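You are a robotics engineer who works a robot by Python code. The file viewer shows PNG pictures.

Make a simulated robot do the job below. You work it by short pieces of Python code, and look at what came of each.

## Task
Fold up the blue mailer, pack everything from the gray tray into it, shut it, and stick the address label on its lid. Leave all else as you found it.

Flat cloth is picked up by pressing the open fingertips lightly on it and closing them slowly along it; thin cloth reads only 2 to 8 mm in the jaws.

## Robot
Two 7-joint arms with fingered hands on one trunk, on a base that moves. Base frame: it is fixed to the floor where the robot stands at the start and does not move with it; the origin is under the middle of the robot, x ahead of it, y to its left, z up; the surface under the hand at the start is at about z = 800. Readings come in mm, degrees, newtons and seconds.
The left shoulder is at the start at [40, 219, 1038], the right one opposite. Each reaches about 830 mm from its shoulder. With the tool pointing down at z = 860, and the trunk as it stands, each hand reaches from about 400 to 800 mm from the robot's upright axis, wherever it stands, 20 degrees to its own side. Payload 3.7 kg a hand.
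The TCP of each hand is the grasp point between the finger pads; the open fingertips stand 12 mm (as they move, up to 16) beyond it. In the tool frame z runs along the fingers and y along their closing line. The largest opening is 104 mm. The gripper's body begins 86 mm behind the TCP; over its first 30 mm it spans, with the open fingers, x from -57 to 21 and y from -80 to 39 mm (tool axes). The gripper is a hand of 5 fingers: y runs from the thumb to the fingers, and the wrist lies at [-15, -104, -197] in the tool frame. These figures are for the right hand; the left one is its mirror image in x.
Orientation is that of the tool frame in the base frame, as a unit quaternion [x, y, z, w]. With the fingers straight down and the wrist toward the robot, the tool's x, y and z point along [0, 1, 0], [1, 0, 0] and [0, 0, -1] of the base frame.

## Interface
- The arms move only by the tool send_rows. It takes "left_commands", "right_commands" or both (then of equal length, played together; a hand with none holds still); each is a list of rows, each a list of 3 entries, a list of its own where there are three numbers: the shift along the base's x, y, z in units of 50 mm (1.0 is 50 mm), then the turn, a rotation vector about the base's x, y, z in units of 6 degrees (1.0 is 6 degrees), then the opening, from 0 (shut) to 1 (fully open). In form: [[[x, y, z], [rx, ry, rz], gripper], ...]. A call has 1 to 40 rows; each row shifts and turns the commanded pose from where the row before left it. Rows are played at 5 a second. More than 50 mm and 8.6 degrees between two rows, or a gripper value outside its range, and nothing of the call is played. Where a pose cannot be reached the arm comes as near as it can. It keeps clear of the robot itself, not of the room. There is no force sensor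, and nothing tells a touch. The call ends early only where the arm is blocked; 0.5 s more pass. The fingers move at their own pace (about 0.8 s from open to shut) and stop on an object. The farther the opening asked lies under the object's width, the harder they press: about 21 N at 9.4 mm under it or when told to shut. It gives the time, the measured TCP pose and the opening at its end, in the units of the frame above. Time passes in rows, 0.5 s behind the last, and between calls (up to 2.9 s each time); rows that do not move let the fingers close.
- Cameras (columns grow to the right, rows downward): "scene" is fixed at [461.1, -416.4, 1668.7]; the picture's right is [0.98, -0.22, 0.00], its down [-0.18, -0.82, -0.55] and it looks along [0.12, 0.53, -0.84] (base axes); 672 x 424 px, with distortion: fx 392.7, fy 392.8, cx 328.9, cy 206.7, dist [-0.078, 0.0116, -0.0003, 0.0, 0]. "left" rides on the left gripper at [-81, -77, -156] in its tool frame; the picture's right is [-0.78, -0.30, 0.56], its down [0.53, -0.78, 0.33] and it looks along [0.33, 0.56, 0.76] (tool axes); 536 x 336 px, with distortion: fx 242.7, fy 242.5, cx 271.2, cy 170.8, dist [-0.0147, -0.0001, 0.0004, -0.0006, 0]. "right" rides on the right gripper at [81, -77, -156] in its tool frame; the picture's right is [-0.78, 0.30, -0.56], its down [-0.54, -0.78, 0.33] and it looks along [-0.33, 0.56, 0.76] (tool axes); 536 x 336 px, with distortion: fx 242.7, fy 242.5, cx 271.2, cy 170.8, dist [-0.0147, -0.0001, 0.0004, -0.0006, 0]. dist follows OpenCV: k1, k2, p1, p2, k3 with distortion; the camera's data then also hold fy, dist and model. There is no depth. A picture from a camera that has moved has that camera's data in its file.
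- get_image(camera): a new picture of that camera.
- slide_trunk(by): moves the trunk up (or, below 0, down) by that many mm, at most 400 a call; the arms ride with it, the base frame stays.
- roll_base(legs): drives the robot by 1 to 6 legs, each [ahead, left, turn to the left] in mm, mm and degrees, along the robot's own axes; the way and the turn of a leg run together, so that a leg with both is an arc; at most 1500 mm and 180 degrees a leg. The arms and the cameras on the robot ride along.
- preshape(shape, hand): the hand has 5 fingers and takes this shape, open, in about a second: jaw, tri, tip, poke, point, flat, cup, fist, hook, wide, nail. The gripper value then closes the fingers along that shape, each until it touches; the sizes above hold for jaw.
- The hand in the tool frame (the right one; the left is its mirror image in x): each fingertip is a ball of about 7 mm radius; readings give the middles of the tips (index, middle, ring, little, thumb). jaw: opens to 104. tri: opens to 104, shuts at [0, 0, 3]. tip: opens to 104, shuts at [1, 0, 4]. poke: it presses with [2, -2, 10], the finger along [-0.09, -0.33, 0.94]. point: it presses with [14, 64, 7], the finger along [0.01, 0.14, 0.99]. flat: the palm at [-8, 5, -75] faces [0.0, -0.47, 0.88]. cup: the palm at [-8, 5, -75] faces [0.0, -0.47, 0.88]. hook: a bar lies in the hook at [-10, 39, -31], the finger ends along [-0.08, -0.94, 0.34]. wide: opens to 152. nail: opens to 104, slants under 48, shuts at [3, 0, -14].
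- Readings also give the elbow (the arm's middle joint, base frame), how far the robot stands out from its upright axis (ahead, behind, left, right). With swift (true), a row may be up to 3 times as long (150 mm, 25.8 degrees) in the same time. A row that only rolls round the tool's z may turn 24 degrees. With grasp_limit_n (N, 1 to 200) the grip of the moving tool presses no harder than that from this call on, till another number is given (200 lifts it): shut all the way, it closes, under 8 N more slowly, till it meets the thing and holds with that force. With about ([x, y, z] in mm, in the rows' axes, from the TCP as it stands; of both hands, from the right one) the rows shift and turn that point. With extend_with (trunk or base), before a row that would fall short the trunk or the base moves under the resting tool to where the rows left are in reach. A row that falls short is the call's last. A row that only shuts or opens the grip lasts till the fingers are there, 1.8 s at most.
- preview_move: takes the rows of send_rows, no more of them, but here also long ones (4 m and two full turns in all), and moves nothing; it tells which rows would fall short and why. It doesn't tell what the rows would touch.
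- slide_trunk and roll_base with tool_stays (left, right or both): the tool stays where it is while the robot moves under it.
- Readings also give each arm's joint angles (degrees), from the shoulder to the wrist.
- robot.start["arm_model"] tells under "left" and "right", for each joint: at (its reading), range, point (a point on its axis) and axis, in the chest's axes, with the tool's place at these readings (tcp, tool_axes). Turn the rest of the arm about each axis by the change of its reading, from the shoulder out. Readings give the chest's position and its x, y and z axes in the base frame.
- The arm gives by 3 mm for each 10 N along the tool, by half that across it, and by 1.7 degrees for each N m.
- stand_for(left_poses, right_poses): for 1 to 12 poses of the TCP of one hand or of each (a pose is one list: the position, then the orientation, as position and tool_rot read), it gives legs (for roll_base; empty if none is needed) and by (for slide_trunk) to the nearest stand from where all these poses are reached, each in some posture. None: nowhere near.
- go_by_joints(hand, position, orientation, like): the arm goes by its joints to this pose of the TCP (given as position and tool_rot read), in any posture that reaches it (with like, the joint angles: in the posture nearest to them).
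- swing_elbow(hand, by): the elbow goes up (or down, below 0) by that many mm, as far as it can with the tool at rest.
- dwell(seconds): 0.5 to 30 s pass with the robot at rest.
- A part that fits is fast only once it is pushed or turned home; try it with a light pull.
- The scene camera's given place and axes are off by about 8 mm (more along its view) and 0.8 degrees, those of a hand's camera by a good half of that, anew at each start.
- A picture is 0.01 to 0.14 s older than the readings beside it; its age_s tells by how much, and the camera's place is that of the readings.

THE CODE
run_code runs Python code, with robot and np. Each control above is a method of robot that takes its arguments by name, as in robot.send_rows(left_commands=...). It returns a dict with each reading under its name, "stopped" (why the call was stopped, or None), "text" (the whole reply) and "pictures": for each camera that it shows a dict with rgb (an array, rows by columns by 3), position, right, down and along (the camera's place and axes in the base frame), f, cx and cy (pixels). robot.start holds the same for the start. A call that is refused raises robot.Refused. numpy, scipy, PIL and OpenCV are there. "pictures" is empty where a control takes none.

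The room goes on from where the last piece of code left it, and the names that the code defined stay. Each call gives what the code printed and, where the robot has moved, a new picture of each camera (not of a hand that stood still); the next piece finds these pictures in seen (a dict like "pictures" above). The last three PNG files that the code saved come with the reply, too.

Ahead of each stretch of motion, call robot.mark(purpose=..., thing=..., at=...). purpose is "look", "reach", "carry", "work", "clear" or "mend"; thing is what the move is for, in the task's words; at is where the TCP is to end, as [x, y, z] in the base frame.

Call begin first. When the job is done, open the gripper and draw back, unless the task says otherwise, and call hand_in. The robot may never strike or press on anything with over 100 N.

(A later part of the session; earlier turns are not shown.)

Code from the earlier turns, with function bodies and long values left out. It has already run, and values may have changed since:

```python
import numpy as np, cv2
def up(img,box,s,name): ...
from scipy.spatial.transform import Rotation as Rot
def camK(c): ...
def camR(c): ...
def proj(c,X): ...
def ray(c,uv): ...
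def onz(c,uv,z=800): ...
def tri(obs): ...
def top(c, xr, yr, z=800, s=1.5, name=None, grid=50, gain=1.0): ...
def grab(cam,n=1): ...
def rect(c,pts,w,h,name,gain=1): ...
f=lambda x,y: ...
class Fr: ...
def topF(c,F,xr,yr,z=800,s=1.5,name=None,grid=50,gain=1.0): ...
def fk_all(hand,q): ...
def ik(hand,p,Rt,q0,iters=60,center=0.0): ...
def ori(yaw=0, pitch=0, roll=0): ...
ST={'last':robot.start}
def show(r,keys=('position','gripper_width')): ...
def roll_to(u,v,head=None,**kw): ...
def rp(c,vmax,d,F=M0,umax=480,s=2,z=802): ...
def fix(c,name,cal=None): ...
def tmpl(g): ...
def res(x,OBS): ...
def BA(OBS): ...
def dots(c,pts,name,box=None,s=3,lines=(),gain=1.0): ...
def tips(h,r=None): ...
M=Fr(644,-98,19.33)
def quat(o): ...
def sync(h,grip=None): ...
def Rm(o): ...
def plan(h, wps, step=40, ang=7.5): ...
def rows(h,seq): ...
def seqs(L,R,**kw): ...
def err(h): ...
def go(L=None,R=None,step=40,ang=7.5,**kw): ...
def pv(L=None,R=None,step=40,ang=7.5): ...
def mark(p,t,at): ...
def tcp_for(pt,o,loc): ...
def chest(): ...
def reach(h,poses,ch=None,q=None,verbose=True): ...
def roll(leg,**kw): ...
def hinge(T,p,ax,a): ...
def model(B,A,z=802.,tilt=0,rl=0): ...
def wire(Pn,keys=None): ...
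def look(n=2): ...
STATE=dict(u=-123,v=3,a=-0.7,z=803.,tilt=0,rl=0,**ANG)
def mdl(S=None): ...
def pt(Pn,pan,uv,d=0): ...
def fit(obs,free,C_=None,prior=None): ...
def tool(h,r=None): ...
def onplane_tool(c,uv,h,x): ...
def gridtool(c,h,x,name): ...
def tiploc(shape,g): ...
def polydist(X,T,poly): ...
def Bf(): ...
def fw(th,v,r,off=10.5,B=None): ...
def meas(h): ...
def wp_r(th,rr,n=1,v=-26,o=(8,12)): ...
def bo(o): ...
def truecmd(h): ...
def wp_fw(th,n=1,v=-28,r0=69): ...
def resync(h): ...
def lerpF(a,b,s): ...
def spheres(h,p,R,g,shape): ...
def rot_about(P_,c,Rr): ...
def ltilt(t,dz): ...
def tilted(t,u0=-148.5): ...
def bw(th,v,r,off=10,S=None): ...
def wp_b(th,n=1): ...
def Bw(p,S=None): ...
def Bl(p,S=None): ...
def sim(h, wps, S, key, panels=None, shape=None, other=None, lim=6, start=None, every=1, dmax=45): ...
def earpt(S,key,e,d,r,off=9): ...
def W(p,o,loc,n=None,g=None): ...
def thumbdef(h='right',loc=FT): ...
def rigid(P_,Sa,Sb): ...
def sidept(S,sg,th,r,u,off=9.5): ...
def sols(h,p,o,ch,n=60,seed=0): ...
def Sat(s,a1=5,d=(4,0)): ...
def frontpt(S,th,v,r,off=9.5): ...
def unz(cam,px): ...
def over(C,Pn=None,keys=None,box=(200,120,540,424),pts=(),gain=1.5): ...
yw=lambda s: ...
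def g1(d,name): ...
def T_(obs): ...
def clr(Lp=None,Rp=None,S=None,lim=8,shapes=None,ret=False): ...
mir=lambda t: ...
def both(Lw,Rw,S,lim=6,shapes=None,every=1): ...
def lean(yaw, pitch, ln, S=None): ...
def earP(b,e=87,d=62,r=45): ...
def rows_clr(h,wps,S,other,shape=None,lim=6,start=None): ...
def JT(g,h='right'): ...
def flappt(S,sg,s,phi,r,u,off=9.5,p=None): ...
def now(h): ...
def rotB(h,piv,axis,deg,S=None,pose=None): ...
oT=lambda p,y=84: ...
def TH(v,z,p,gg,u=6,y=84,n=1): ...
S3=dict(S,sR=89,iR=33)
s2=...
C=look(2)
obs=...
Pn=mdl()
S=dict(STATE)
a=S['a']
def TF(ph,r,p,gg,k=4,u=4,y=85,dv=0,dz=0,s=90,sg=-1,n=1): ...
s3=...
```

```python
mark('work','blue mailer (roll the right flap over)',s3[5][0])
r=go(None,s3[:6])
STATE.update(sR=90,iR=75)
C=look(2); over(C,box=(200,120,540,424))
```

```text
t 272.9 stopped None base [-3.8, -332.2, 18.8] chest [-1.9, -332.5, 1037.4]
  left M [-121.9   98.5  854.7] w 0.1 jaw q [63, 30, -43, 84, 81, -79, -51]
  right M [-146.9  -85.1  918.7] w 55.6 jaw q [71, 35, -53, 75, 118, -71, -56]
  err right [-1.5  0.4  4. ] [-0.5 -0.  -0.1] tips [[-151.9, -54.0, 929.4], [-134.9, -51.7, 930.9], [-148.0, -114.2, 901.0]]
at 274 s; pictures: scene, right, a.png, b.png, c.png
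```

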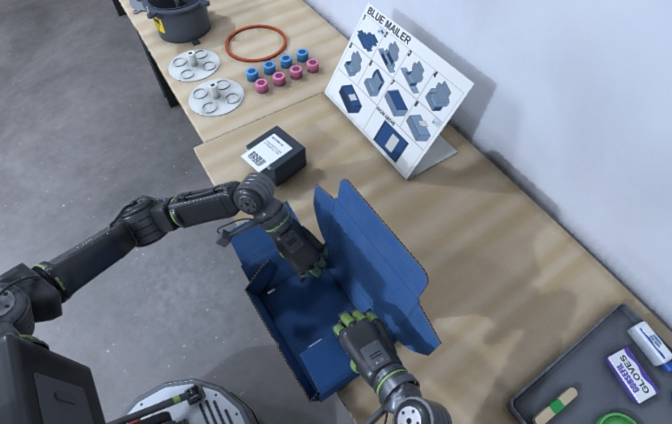

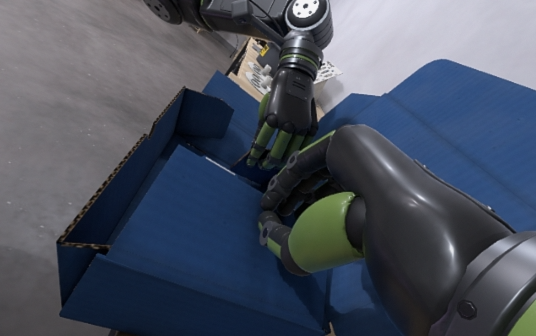

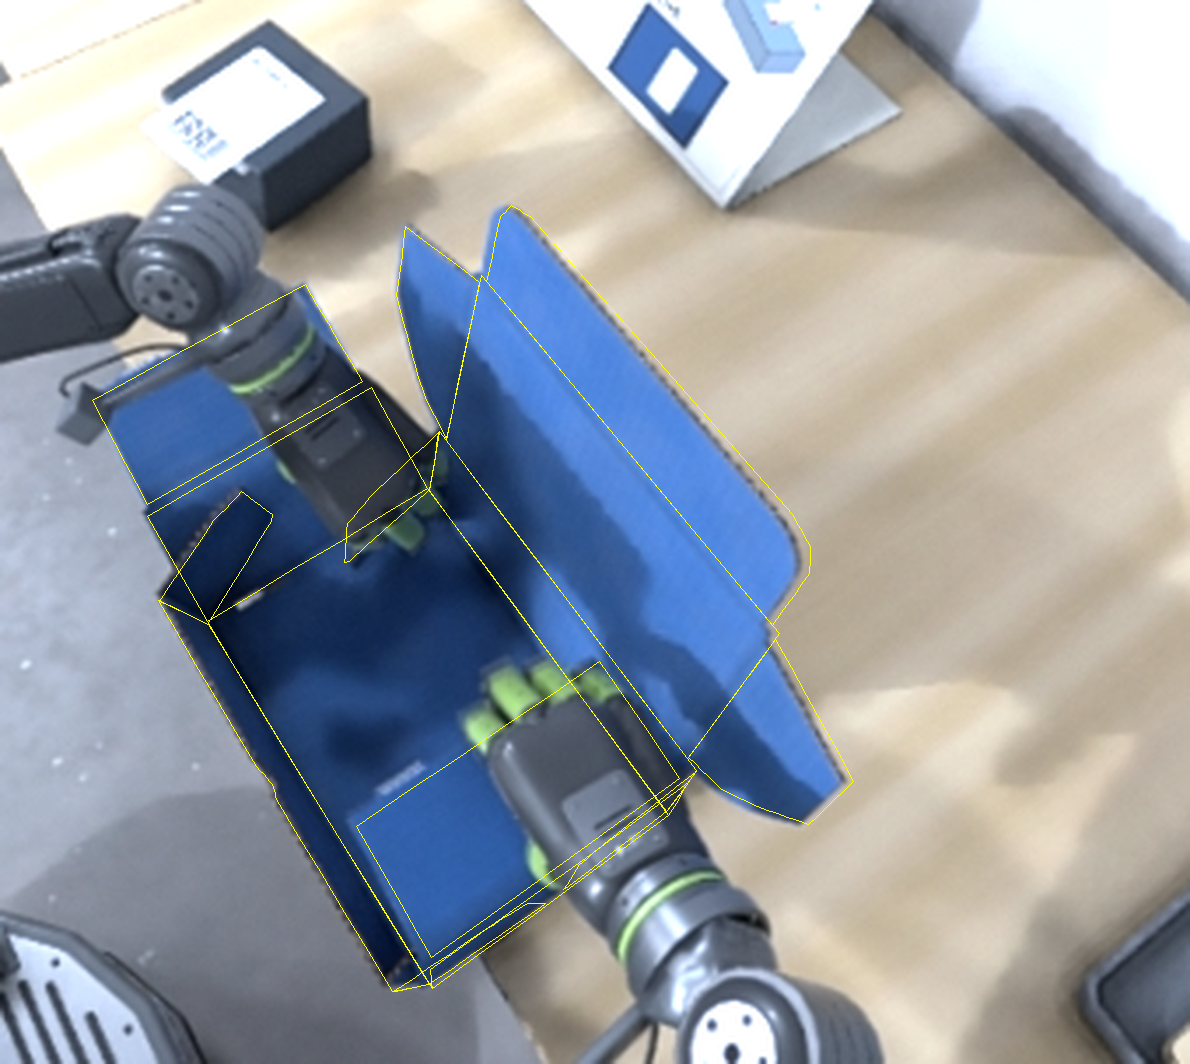

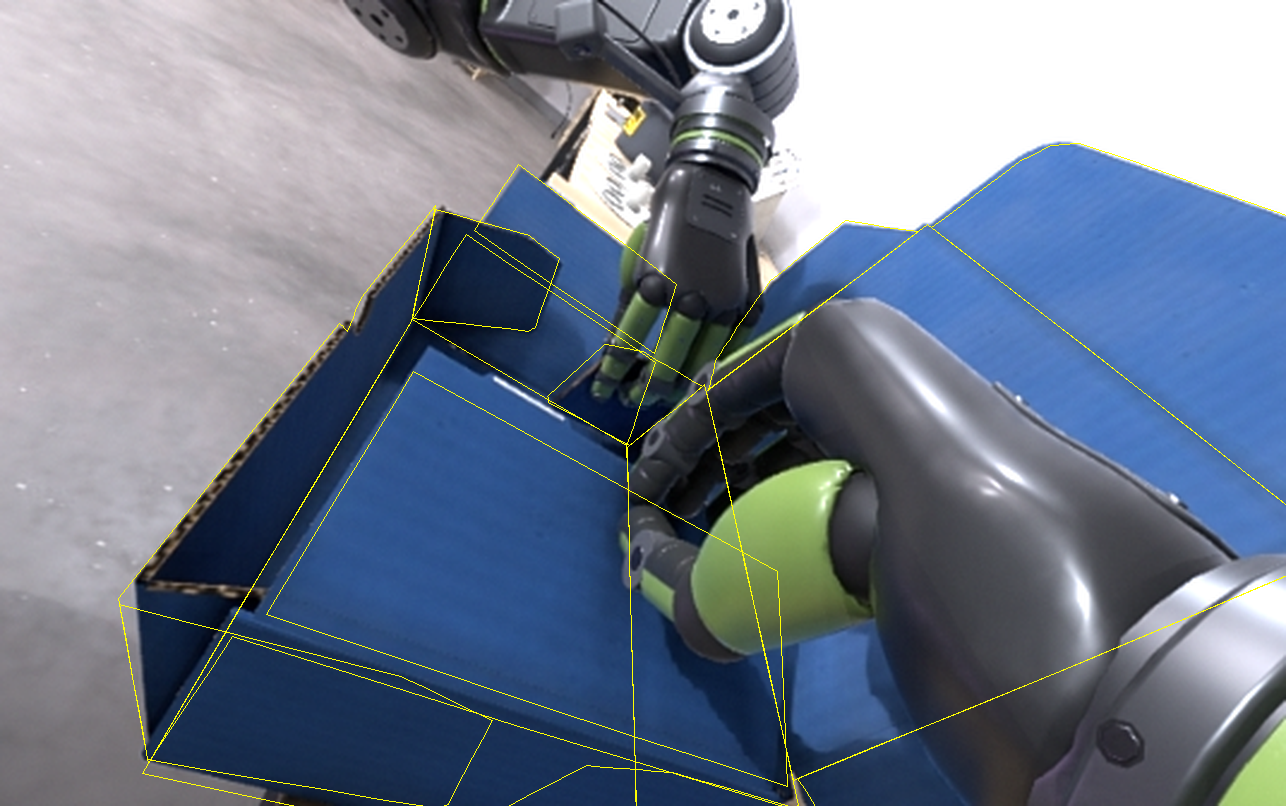

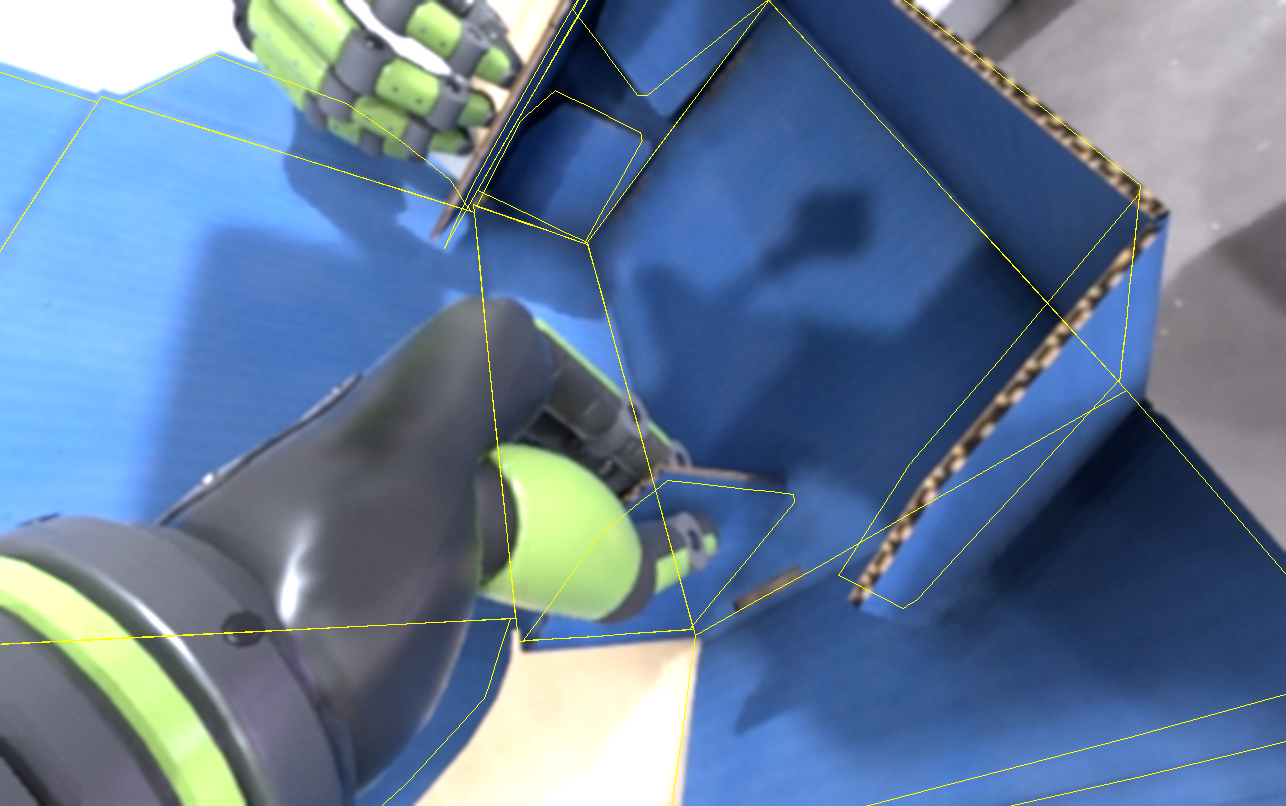

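```python
obs=[('right','iR',(-80,-292.7),(429,348)),('right','iR',((-80,-292.7),(80,-292.7)),(600,441)),('right','f',(-163,129),(441,208)),('right','f',(-163,-129),(136,580)),('right','base',(-85.5,-131.5),(146,757)),
('right','sR',(-85.5,-210),(238,610)),('right','iL',(-80,292.7),(521,166)),('right','dL',(300,189.6),(845,222)),
('left','f',(-163,129),(1170,215)),('left','eFL',(-146,210),(852,600)),('left','base',(85.5,131.5),(700,638)),('left','b',(163,129),(524,652)),('left','base',(-85.5,131.5),(1145,398)),('left','eBR',(146,-210),(567,102)),('left','eBR',(92,-210),(650,142)),
('left','eFR',(-92,-210),(665,118)),('left','iR',(80,-292.7),(433,238)),('left','dR',(300,-189.6),(219,52)),
('scene','dL',(300,189.6),(407,228)),('scene','dR',(300,-189.6),(843,783)),('scene','dR',(324,-121),(765,636)),('scene','f',(-163,129),(159,598)),('scene','f',(-163,-129),(390,985)),
('scene','iL',(80,292.7),(307,285)),('scene','iR',(-80,-292.7),(350,815))]
fit(obs,['u','v','a','z','tilt','rl','f','b','eBR','eFR','eFL','sL','sR','iR','lid','dR'])
over(C,box=(200,120,540,424)); 
p,R,_=meas('right'); print(Bl(p+JT(.14)@R.T).round(1))
Pn=mdl(); print(Bl(Pn['iR']).round(1)); print(Bl(Pn['base']).round(1)); print(Bl(Pn['eFR']).round(1)); print(Bl(Pn['eBR']).round(1))
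```

```text
{'u': -154.2, 'v': -5.4, 'a': 1.7, 'z': 799.1, 'tilt': -0.2, 'rl': -0.1, 'f': 74.4, 'b': 83.9, 'eBR': 94.6, 'eFR': 108.9, 'eFL': 66.7, 'sL': 31.0, 'sR': 91.4, 'iR': 64.9, 'lid': -2.1, 'dR': 4.0} res [1.9 1.5 1.5 2.6 1.2 0.1 0.8 2.  5.2 0.4 2.5 1.2 3.6 1.  0.5 1.6 3.1 0.3
 1.5 1.2 0.5 1.5 1.2 1.1 1. ]
[[  0.2 -64.9 119.1]
 [ 17.2 -66.2 119. ]
 [ 33.2 -68.4 123.1]
 [ 47.7 -74.3 135.3]
 [  4.  -92.2 106.8]]
[[ -81.7 -125.7   81.1]
 [  82.3 -125.7   80.5]
 [  80.4  -55.9  110.9]
 [ -79.6  -55.8  111.5]]
[[ -85.5 -131.5   -2.8]
 [ -85.5  131.5   -3.4]
 [  85.5  131.5   -4. ]
 [  85.5 -131.5   -3.4]]
[[ -86.2 -129.    -0.4]
 [-105.5 -128.8   70. ]
 [ -52.5 -110.3   80.4]
 [ -27.6 -102.5   75.8]
 [ -13.3 -102.6   23.7]
 [ -15.9 -104.    18.9]]
[[  85.8 -129.    -0.9]
 [  93.7 -128.8   71.7]
 [  36.8 -124.3   73.9]
 [  11.8 -122.4   65.6]
 [   6.  -122.5   11.9]
 [   9.5 -122.8    7.5]]
at 274 s; pictures: a.png, b.png, c.png
```

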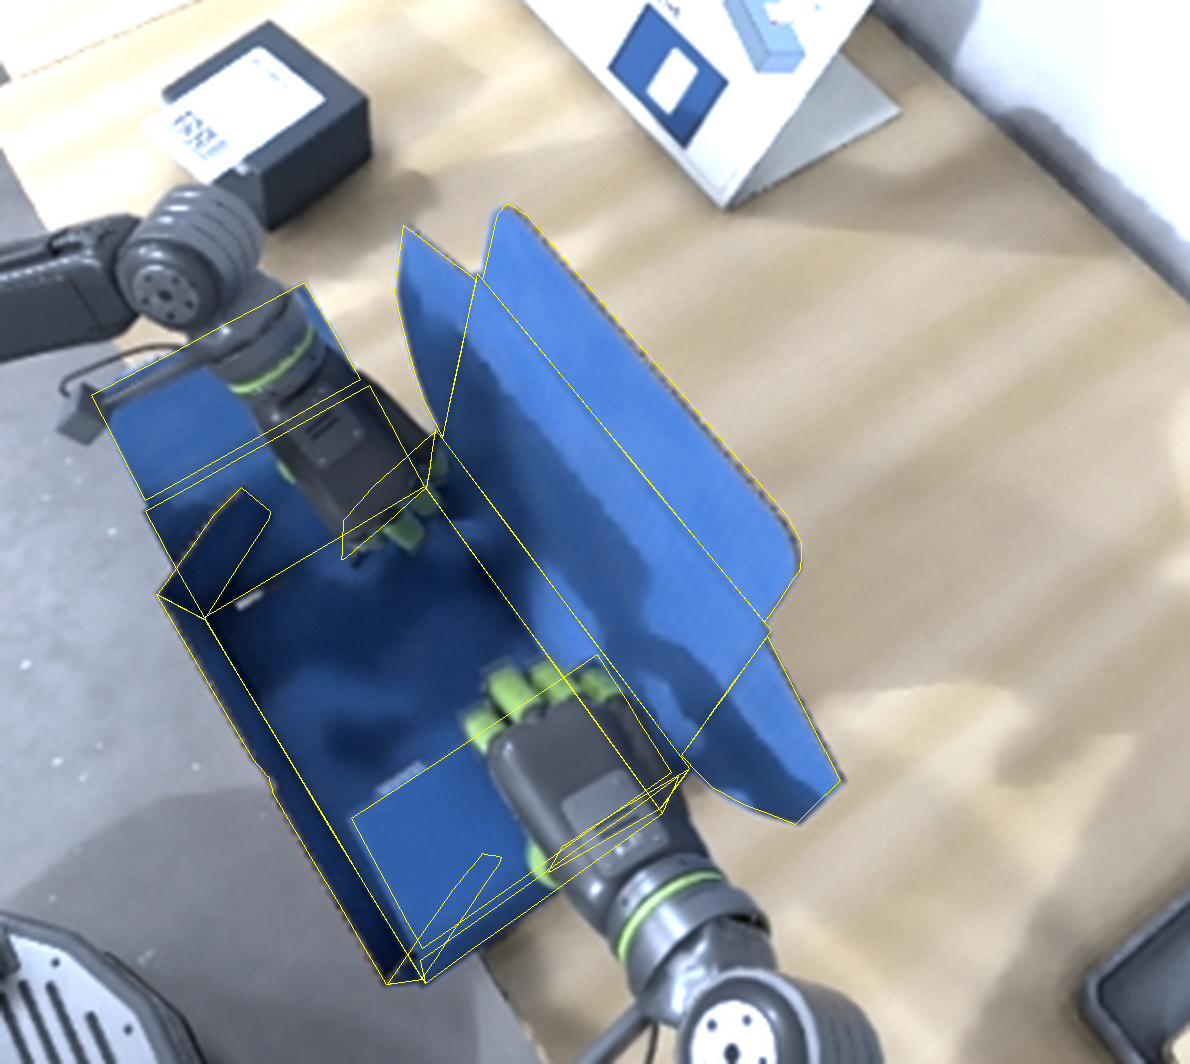

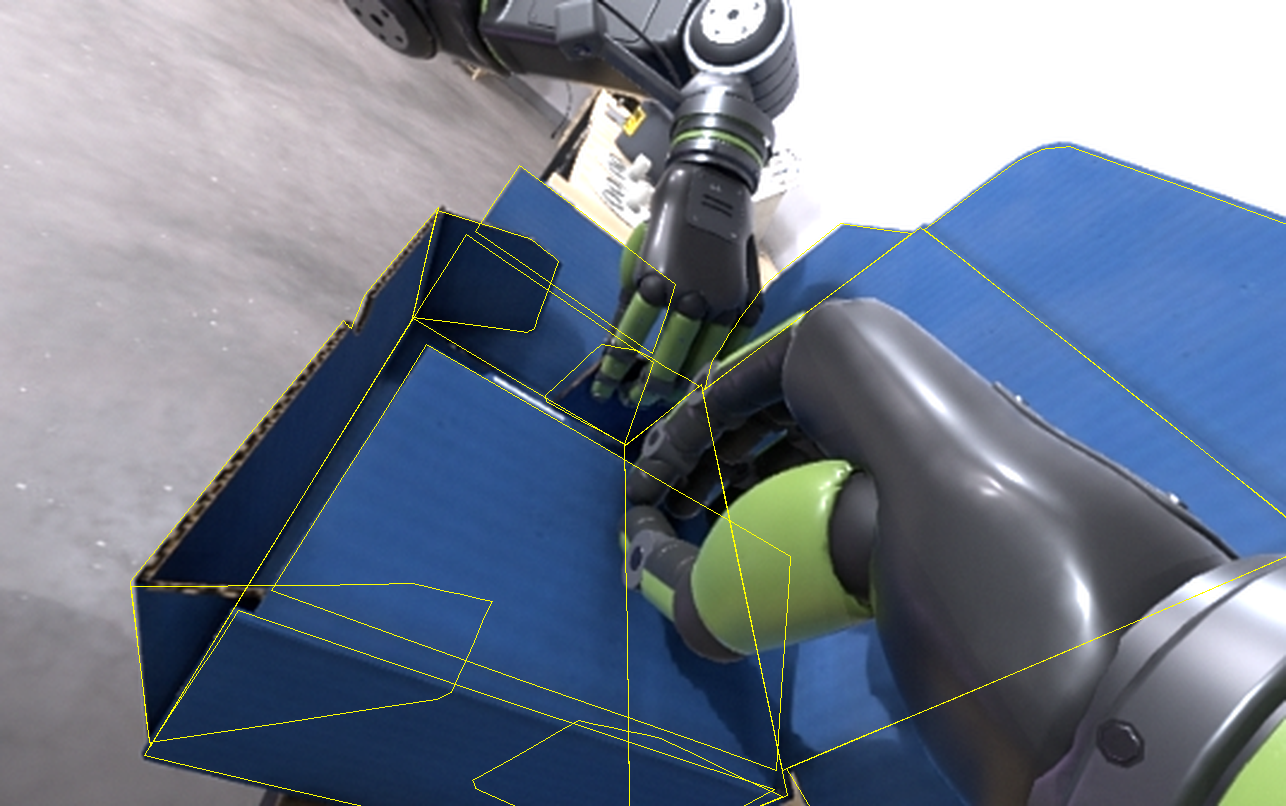

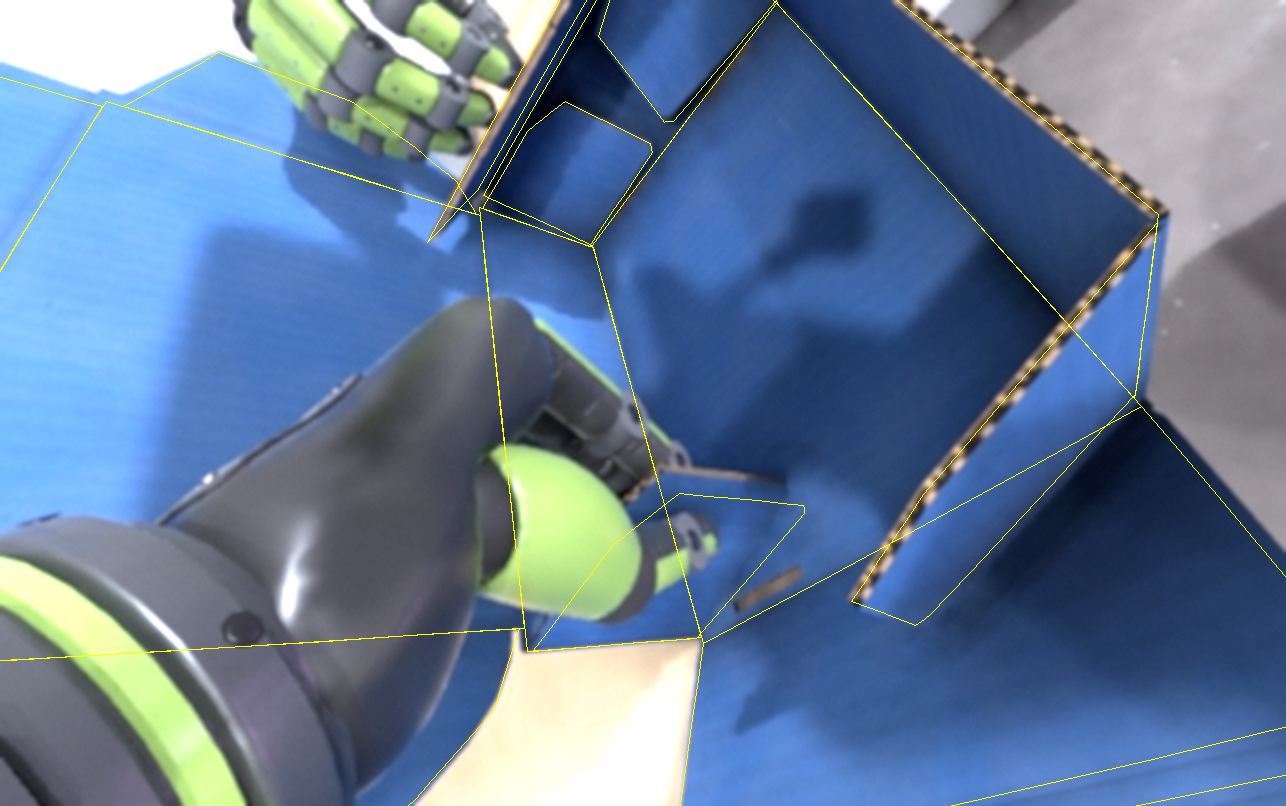

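```python
STATE.update(z=800.5,tilt=0,rl=0); S=dict(STATE)
s4=[TF(ph,r,p,gg,k=1,u=15,y=y,dv=1) for ph,r,p,gg,y in ((74,63,19,.16,86),(76,62,11,.3,87),(78,61,5,.45,88),(79,61,4,.6,88),(80,61,5,.74,88),(81,61,6,.74,88))]
for w in s4: print(Bl(w[0]+JT(w[2])@Rm(w[1]).T)[[0,1,2,3,4]].round().astype(int).tolist())
for w,ph in zip(s4,(74,76,78,79,80,81)):
    print(ph,end=' '); print([x for x in clr(meas('left'),(w[0],Rm(w[1]),w[2]),dict(S,sR=90,iR=ph),lim=16,ret=True) if x[0]!='l'])
pv(None,s4)
```

```text
[[-2, -68, 109], [15, -69, 109], [31, -70, 113], [46, -74, 126], [2, -98, 99]]
[[-2, -68, 107], [15, -69, 106], [31, -69, 110], [46, -72, 124], [2, -114, 99]]
[[-2, -68, 104], [15, -69, 104], [31, -69, 108], [46, -71, 123], [2, -130, 100]]
[[-2, -68, 104], [15, -68, 103], [32, -68, 107], [47, -71, 123], [1, -145, 99]]
[[-2, -67, 103], [15, -68, 102], [32, -68, 106], [47, -72, 123], [1, -159, 96]]
[[-2, -67, 102], [15, -68, 101], [32, -68, 105], [47, -72, 122], [1, -159, 93]]
74 ['LR 106 middleP/middleP', 'r:iR index-1,middle-1,ring4,thumb-2']
76 ['LR 101 middleP/middleP', 'r:iR index-1,middle-1,ring3,thumb3']
78 ['LR 99 middleP/middleP', 'r:iR index-0,middle-1,ring3,thumb8']
79 ['LR 102 middleP/middleP', 'r:iR index-0,middle-1,ring3,thumb15']
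80 ['LR 107 middleP/middleP', 'r:iR index-0,middle-1,ring3']
81 ['LR 107 middleP/middleP', 'r:iR index-0,middle-1,ring3']
6 every row is in reach
right fingertips at the last pose, as now bent (base frame): [[536.0, -253.0, 902.0], [549.0, -243.0, 901.0], [564.0, -235.0, 904.0], [578.0, -230.0, 916.0], [542.0, -263.0, 904.0]]
at 274 s; pictures: scene
```

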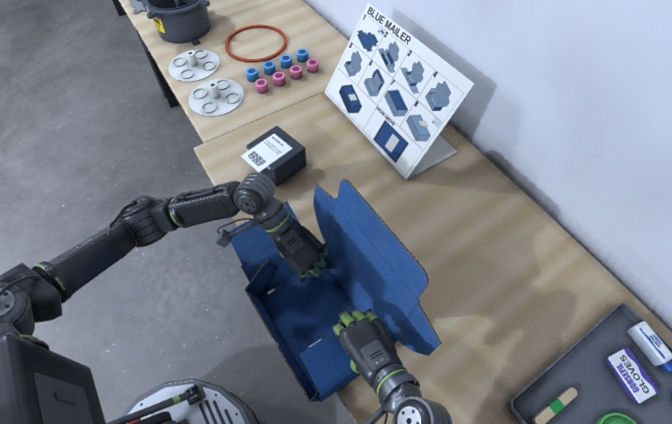

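```python
s4[0]=TF(74,63,19,.14,k=1,u=15,y=86,dv=1)
mark('work','blue mailer (roll the right flap over)',s4[-1][0])
r=go(None,s4,grasp_limit_n=200)
STATE.update(sR=90,iR=81)
C=look(2); over(C,box=(200,120,540,424))
```

```text
t 275.6 stopped None base [-3.9, -332.2, 18.8] chest [-2.3, -332.6, 1035.2]
  left M [-121.7   98.2  854.7] w 0.1 jaw q [63, 30, -43, 84, 81, -79, -51]
  right M [-148.8 -117.   903.5] w 77.0 jaw q [81, 33, -63, 72, 110, -82, -52]
  err right [-0.2  1.1  0.9] [-0.2 -0.   0.1] tips [[-154.6, -67.9, 905.6], [-137.7, -73.5, 904.7], [-149.1, -162.5, 895.3]]
at 276 s; pictures: scene, right, a.png, b.png, c.png
```

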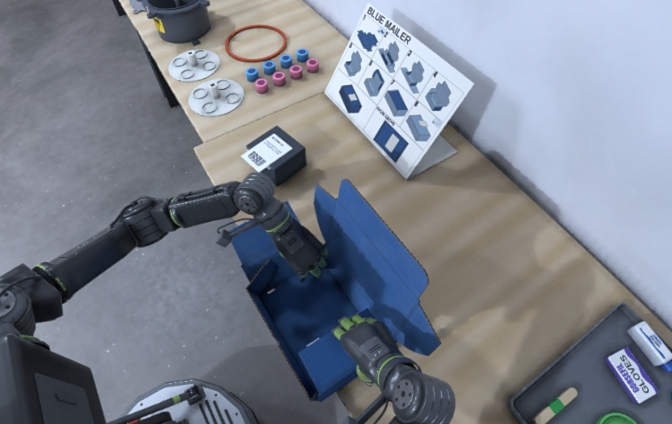

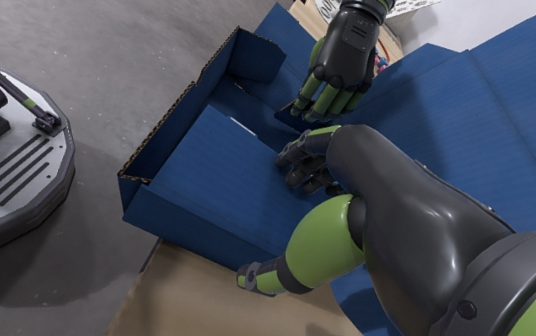

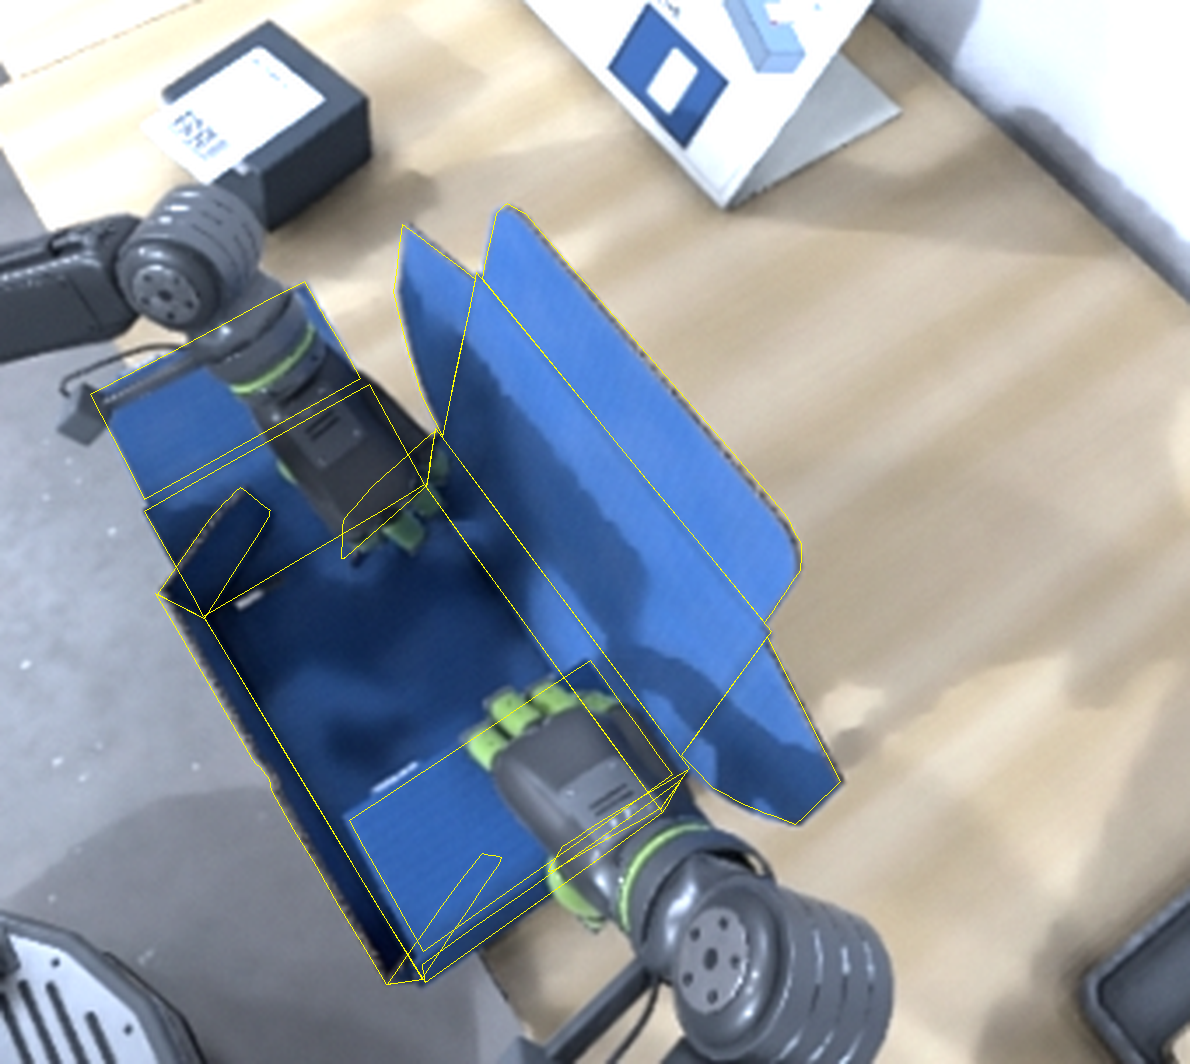

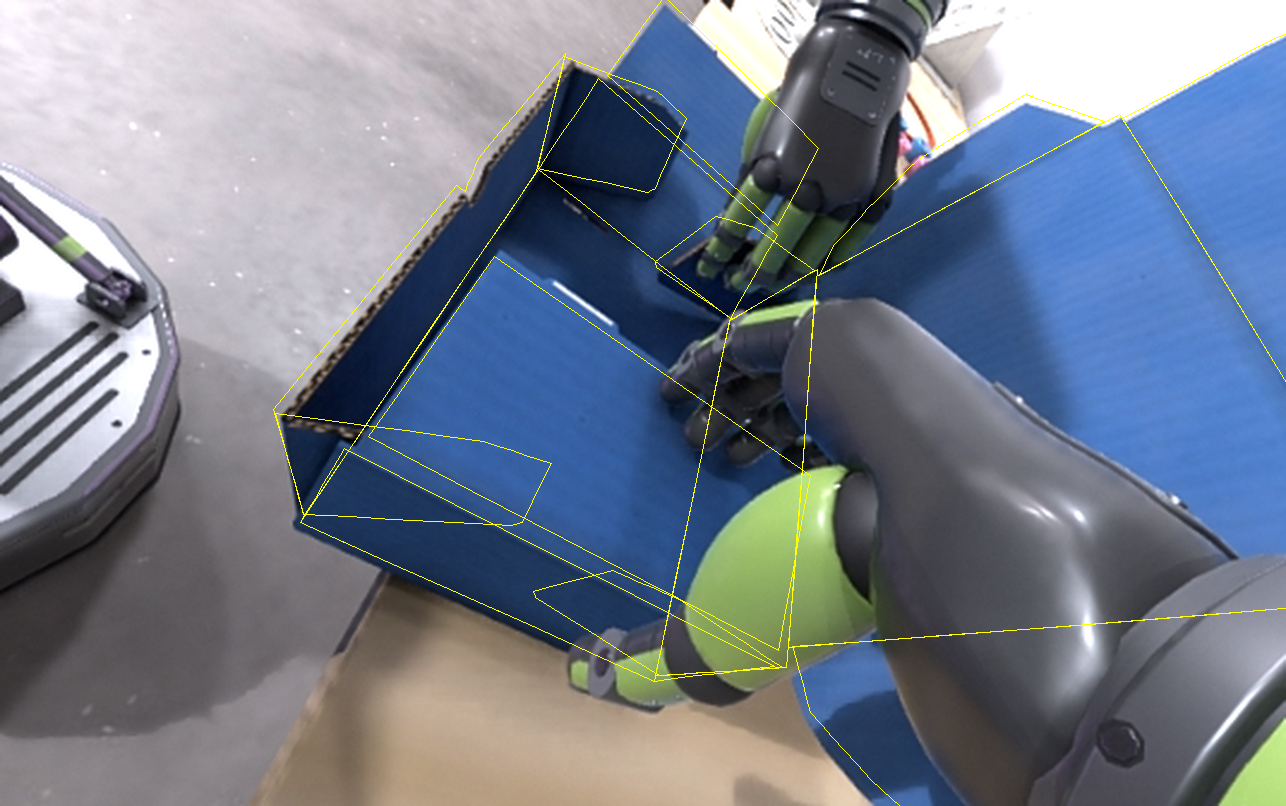

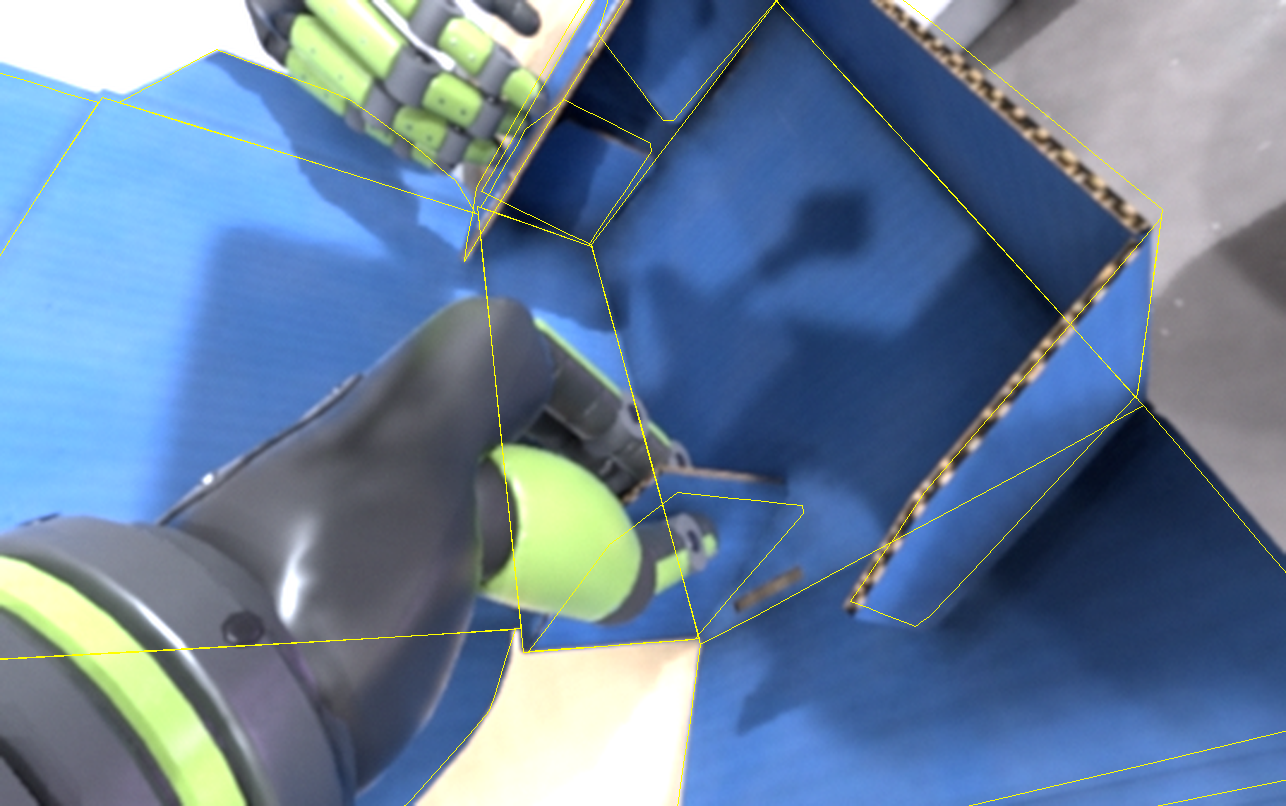

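```python
def FT2(ph,r,zt=None,vt=-142.5,u=15,y=88,sg=-1,n=1,S=None,dv=0):
    # fingertips on the flap, thumb at (vt,zt); pitch and opening follow
    S=S or STATE; h='right' if sg<0 else 'left'
    f=Bl(flappt(S,sg,90,ph,r,u,10),S); f[1]+=-sg*dv
    dy=abs(vt)-abs(f[1]); dz=f[2]-(f[2] if zt is None else zt)
    d=np.hypot(dy,dz); gg=float(np.clip((d-15)/104,0,1)); p=np.degrees(np.arctan2(dz,dy))+1.2
    return W(Bw(f,S),(S['a']-sg*y,p),JT(gg,h)[1],n,round(gg,3))
s5=[FT2(93,61,76,-156),FT2(105,60,63,-150),FT2(117,59,55,-144),FT2(130,58,45,-142.5),FT2(130,58,45,-142.5)]
for w in s5: print(np.round(w[1],1),w[2],Bl(w[0]+JT(w[2])@Rm(w[1]).T)[[0,1,2,3,4]].round().astype(int).tolist())
for w,ph in zip(s5,(93,105,117,130)):
    print(ph,end=' '); print([x for x in clr(meas('left'),(w[0],Rm(w[1]),w[2]),dict(STATE,sR=90,iR=ph,f=83,eFR=95),lim=16,ret=True) if x[0]!='l'])
pv(None,s5)
```

```text
[89.7  8.6] 0.735 [[-2, -65, 88], [15, -65, 88], [32, -66, 92], [47, -70, 109], [1, -156, 76]]
[89.7  9. ] 0.673 [[-2, -65, 75], [15, -66, 75], [32, -66, 79], [47, -71, 95], [1, -150, 63]]
[89.7  6.5] 0.582 [[-2, -68, 63], [15, -69, 62], [32, -69, 66], [46, -72, 82], [1, -144, 55]]
[89.7  5.1] 0.509 [[-2, -74, 50], [15, -75, 50], [32, -75, 54], [46, -77, 69], [2, -142, 45]]
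[89.7  5.1] 0.509 [[-2, -74, 50], [15, -75, 50], [32, -75, 54], [46, -77, 69], [2, -142, 45]]
93 ['LR 106 middleP/middleP', 'r:sR thumb14', 'r:iR index0,middle-0,ring4']
105 ['LR 104 middleP/middleP', 'r:sR thumbP14,thumb8', 'r:iR index0,middle-1,ring3']
117 ['LR 101 middleP/middleP', 'r:eFR thumb15', 'r:eBR thumb13', 'r:sR thumbP8,thumb2', 'r:iR index0,middle-0,ring3,little16,thumbP15']
130 ['LR 104 middleP/middleP', 'r:eFR thumb13', 'r:eBR thumb11', 'r:sR thenar9,thumbP5,thumb0', 'r:iR index0,middle-0,ring3,little13,thenar13,thumbP13']
5 every row is in reach
right fingertips at the last pose, as now bent (base frame): [[520.0, -209.0, 854.0], [538.0, -209.0, 854.0], [553.0, -202.0, 856.0], [568.0, -198.0, 871.0], [556.0, -297.0, 846.0]]
at 276 s; pictures: scene
```

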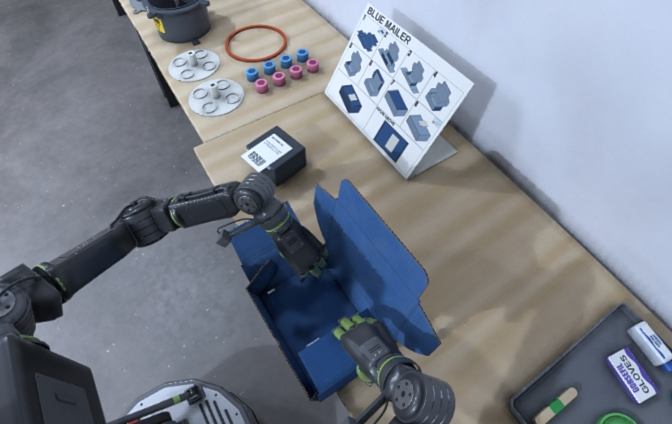

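```python
s5[0]=(s5[0][0],s5[0][1],0.74,1)
mark('work','blue mailer (roll the right flap over)',s5[-1][0])
r=go(None,s5[:4])
STATE.update(sR=90,iR=130,f=84,eFR=97)
C=look(2); over(C,box=(200,120,540,424))
```

```text
t 276.9 stopped None base [-3.9, -332.2, 18.8] chest [-5.3, -332.9, 1035.8]
  left M [-122.9   99.8  854.1] w 0.1 jaw q [63, 30, -43, 84, 81, -79, -51]
  right M [-147.3 -110.7  877.2] w 54.6 jaw q [78, 33, -64, 72, 110, -78, -55]
  err right [ 1.   2.6 24.1] [ 2.8 -0.9  0. ] tips [[-152.9, -74.5, 879.7], [-136.3, -72.5, 879.3], [-148.0, -141.6, 869.8]]
at 277 s; pictures: scene, right, a.png, b.png, c.png
```

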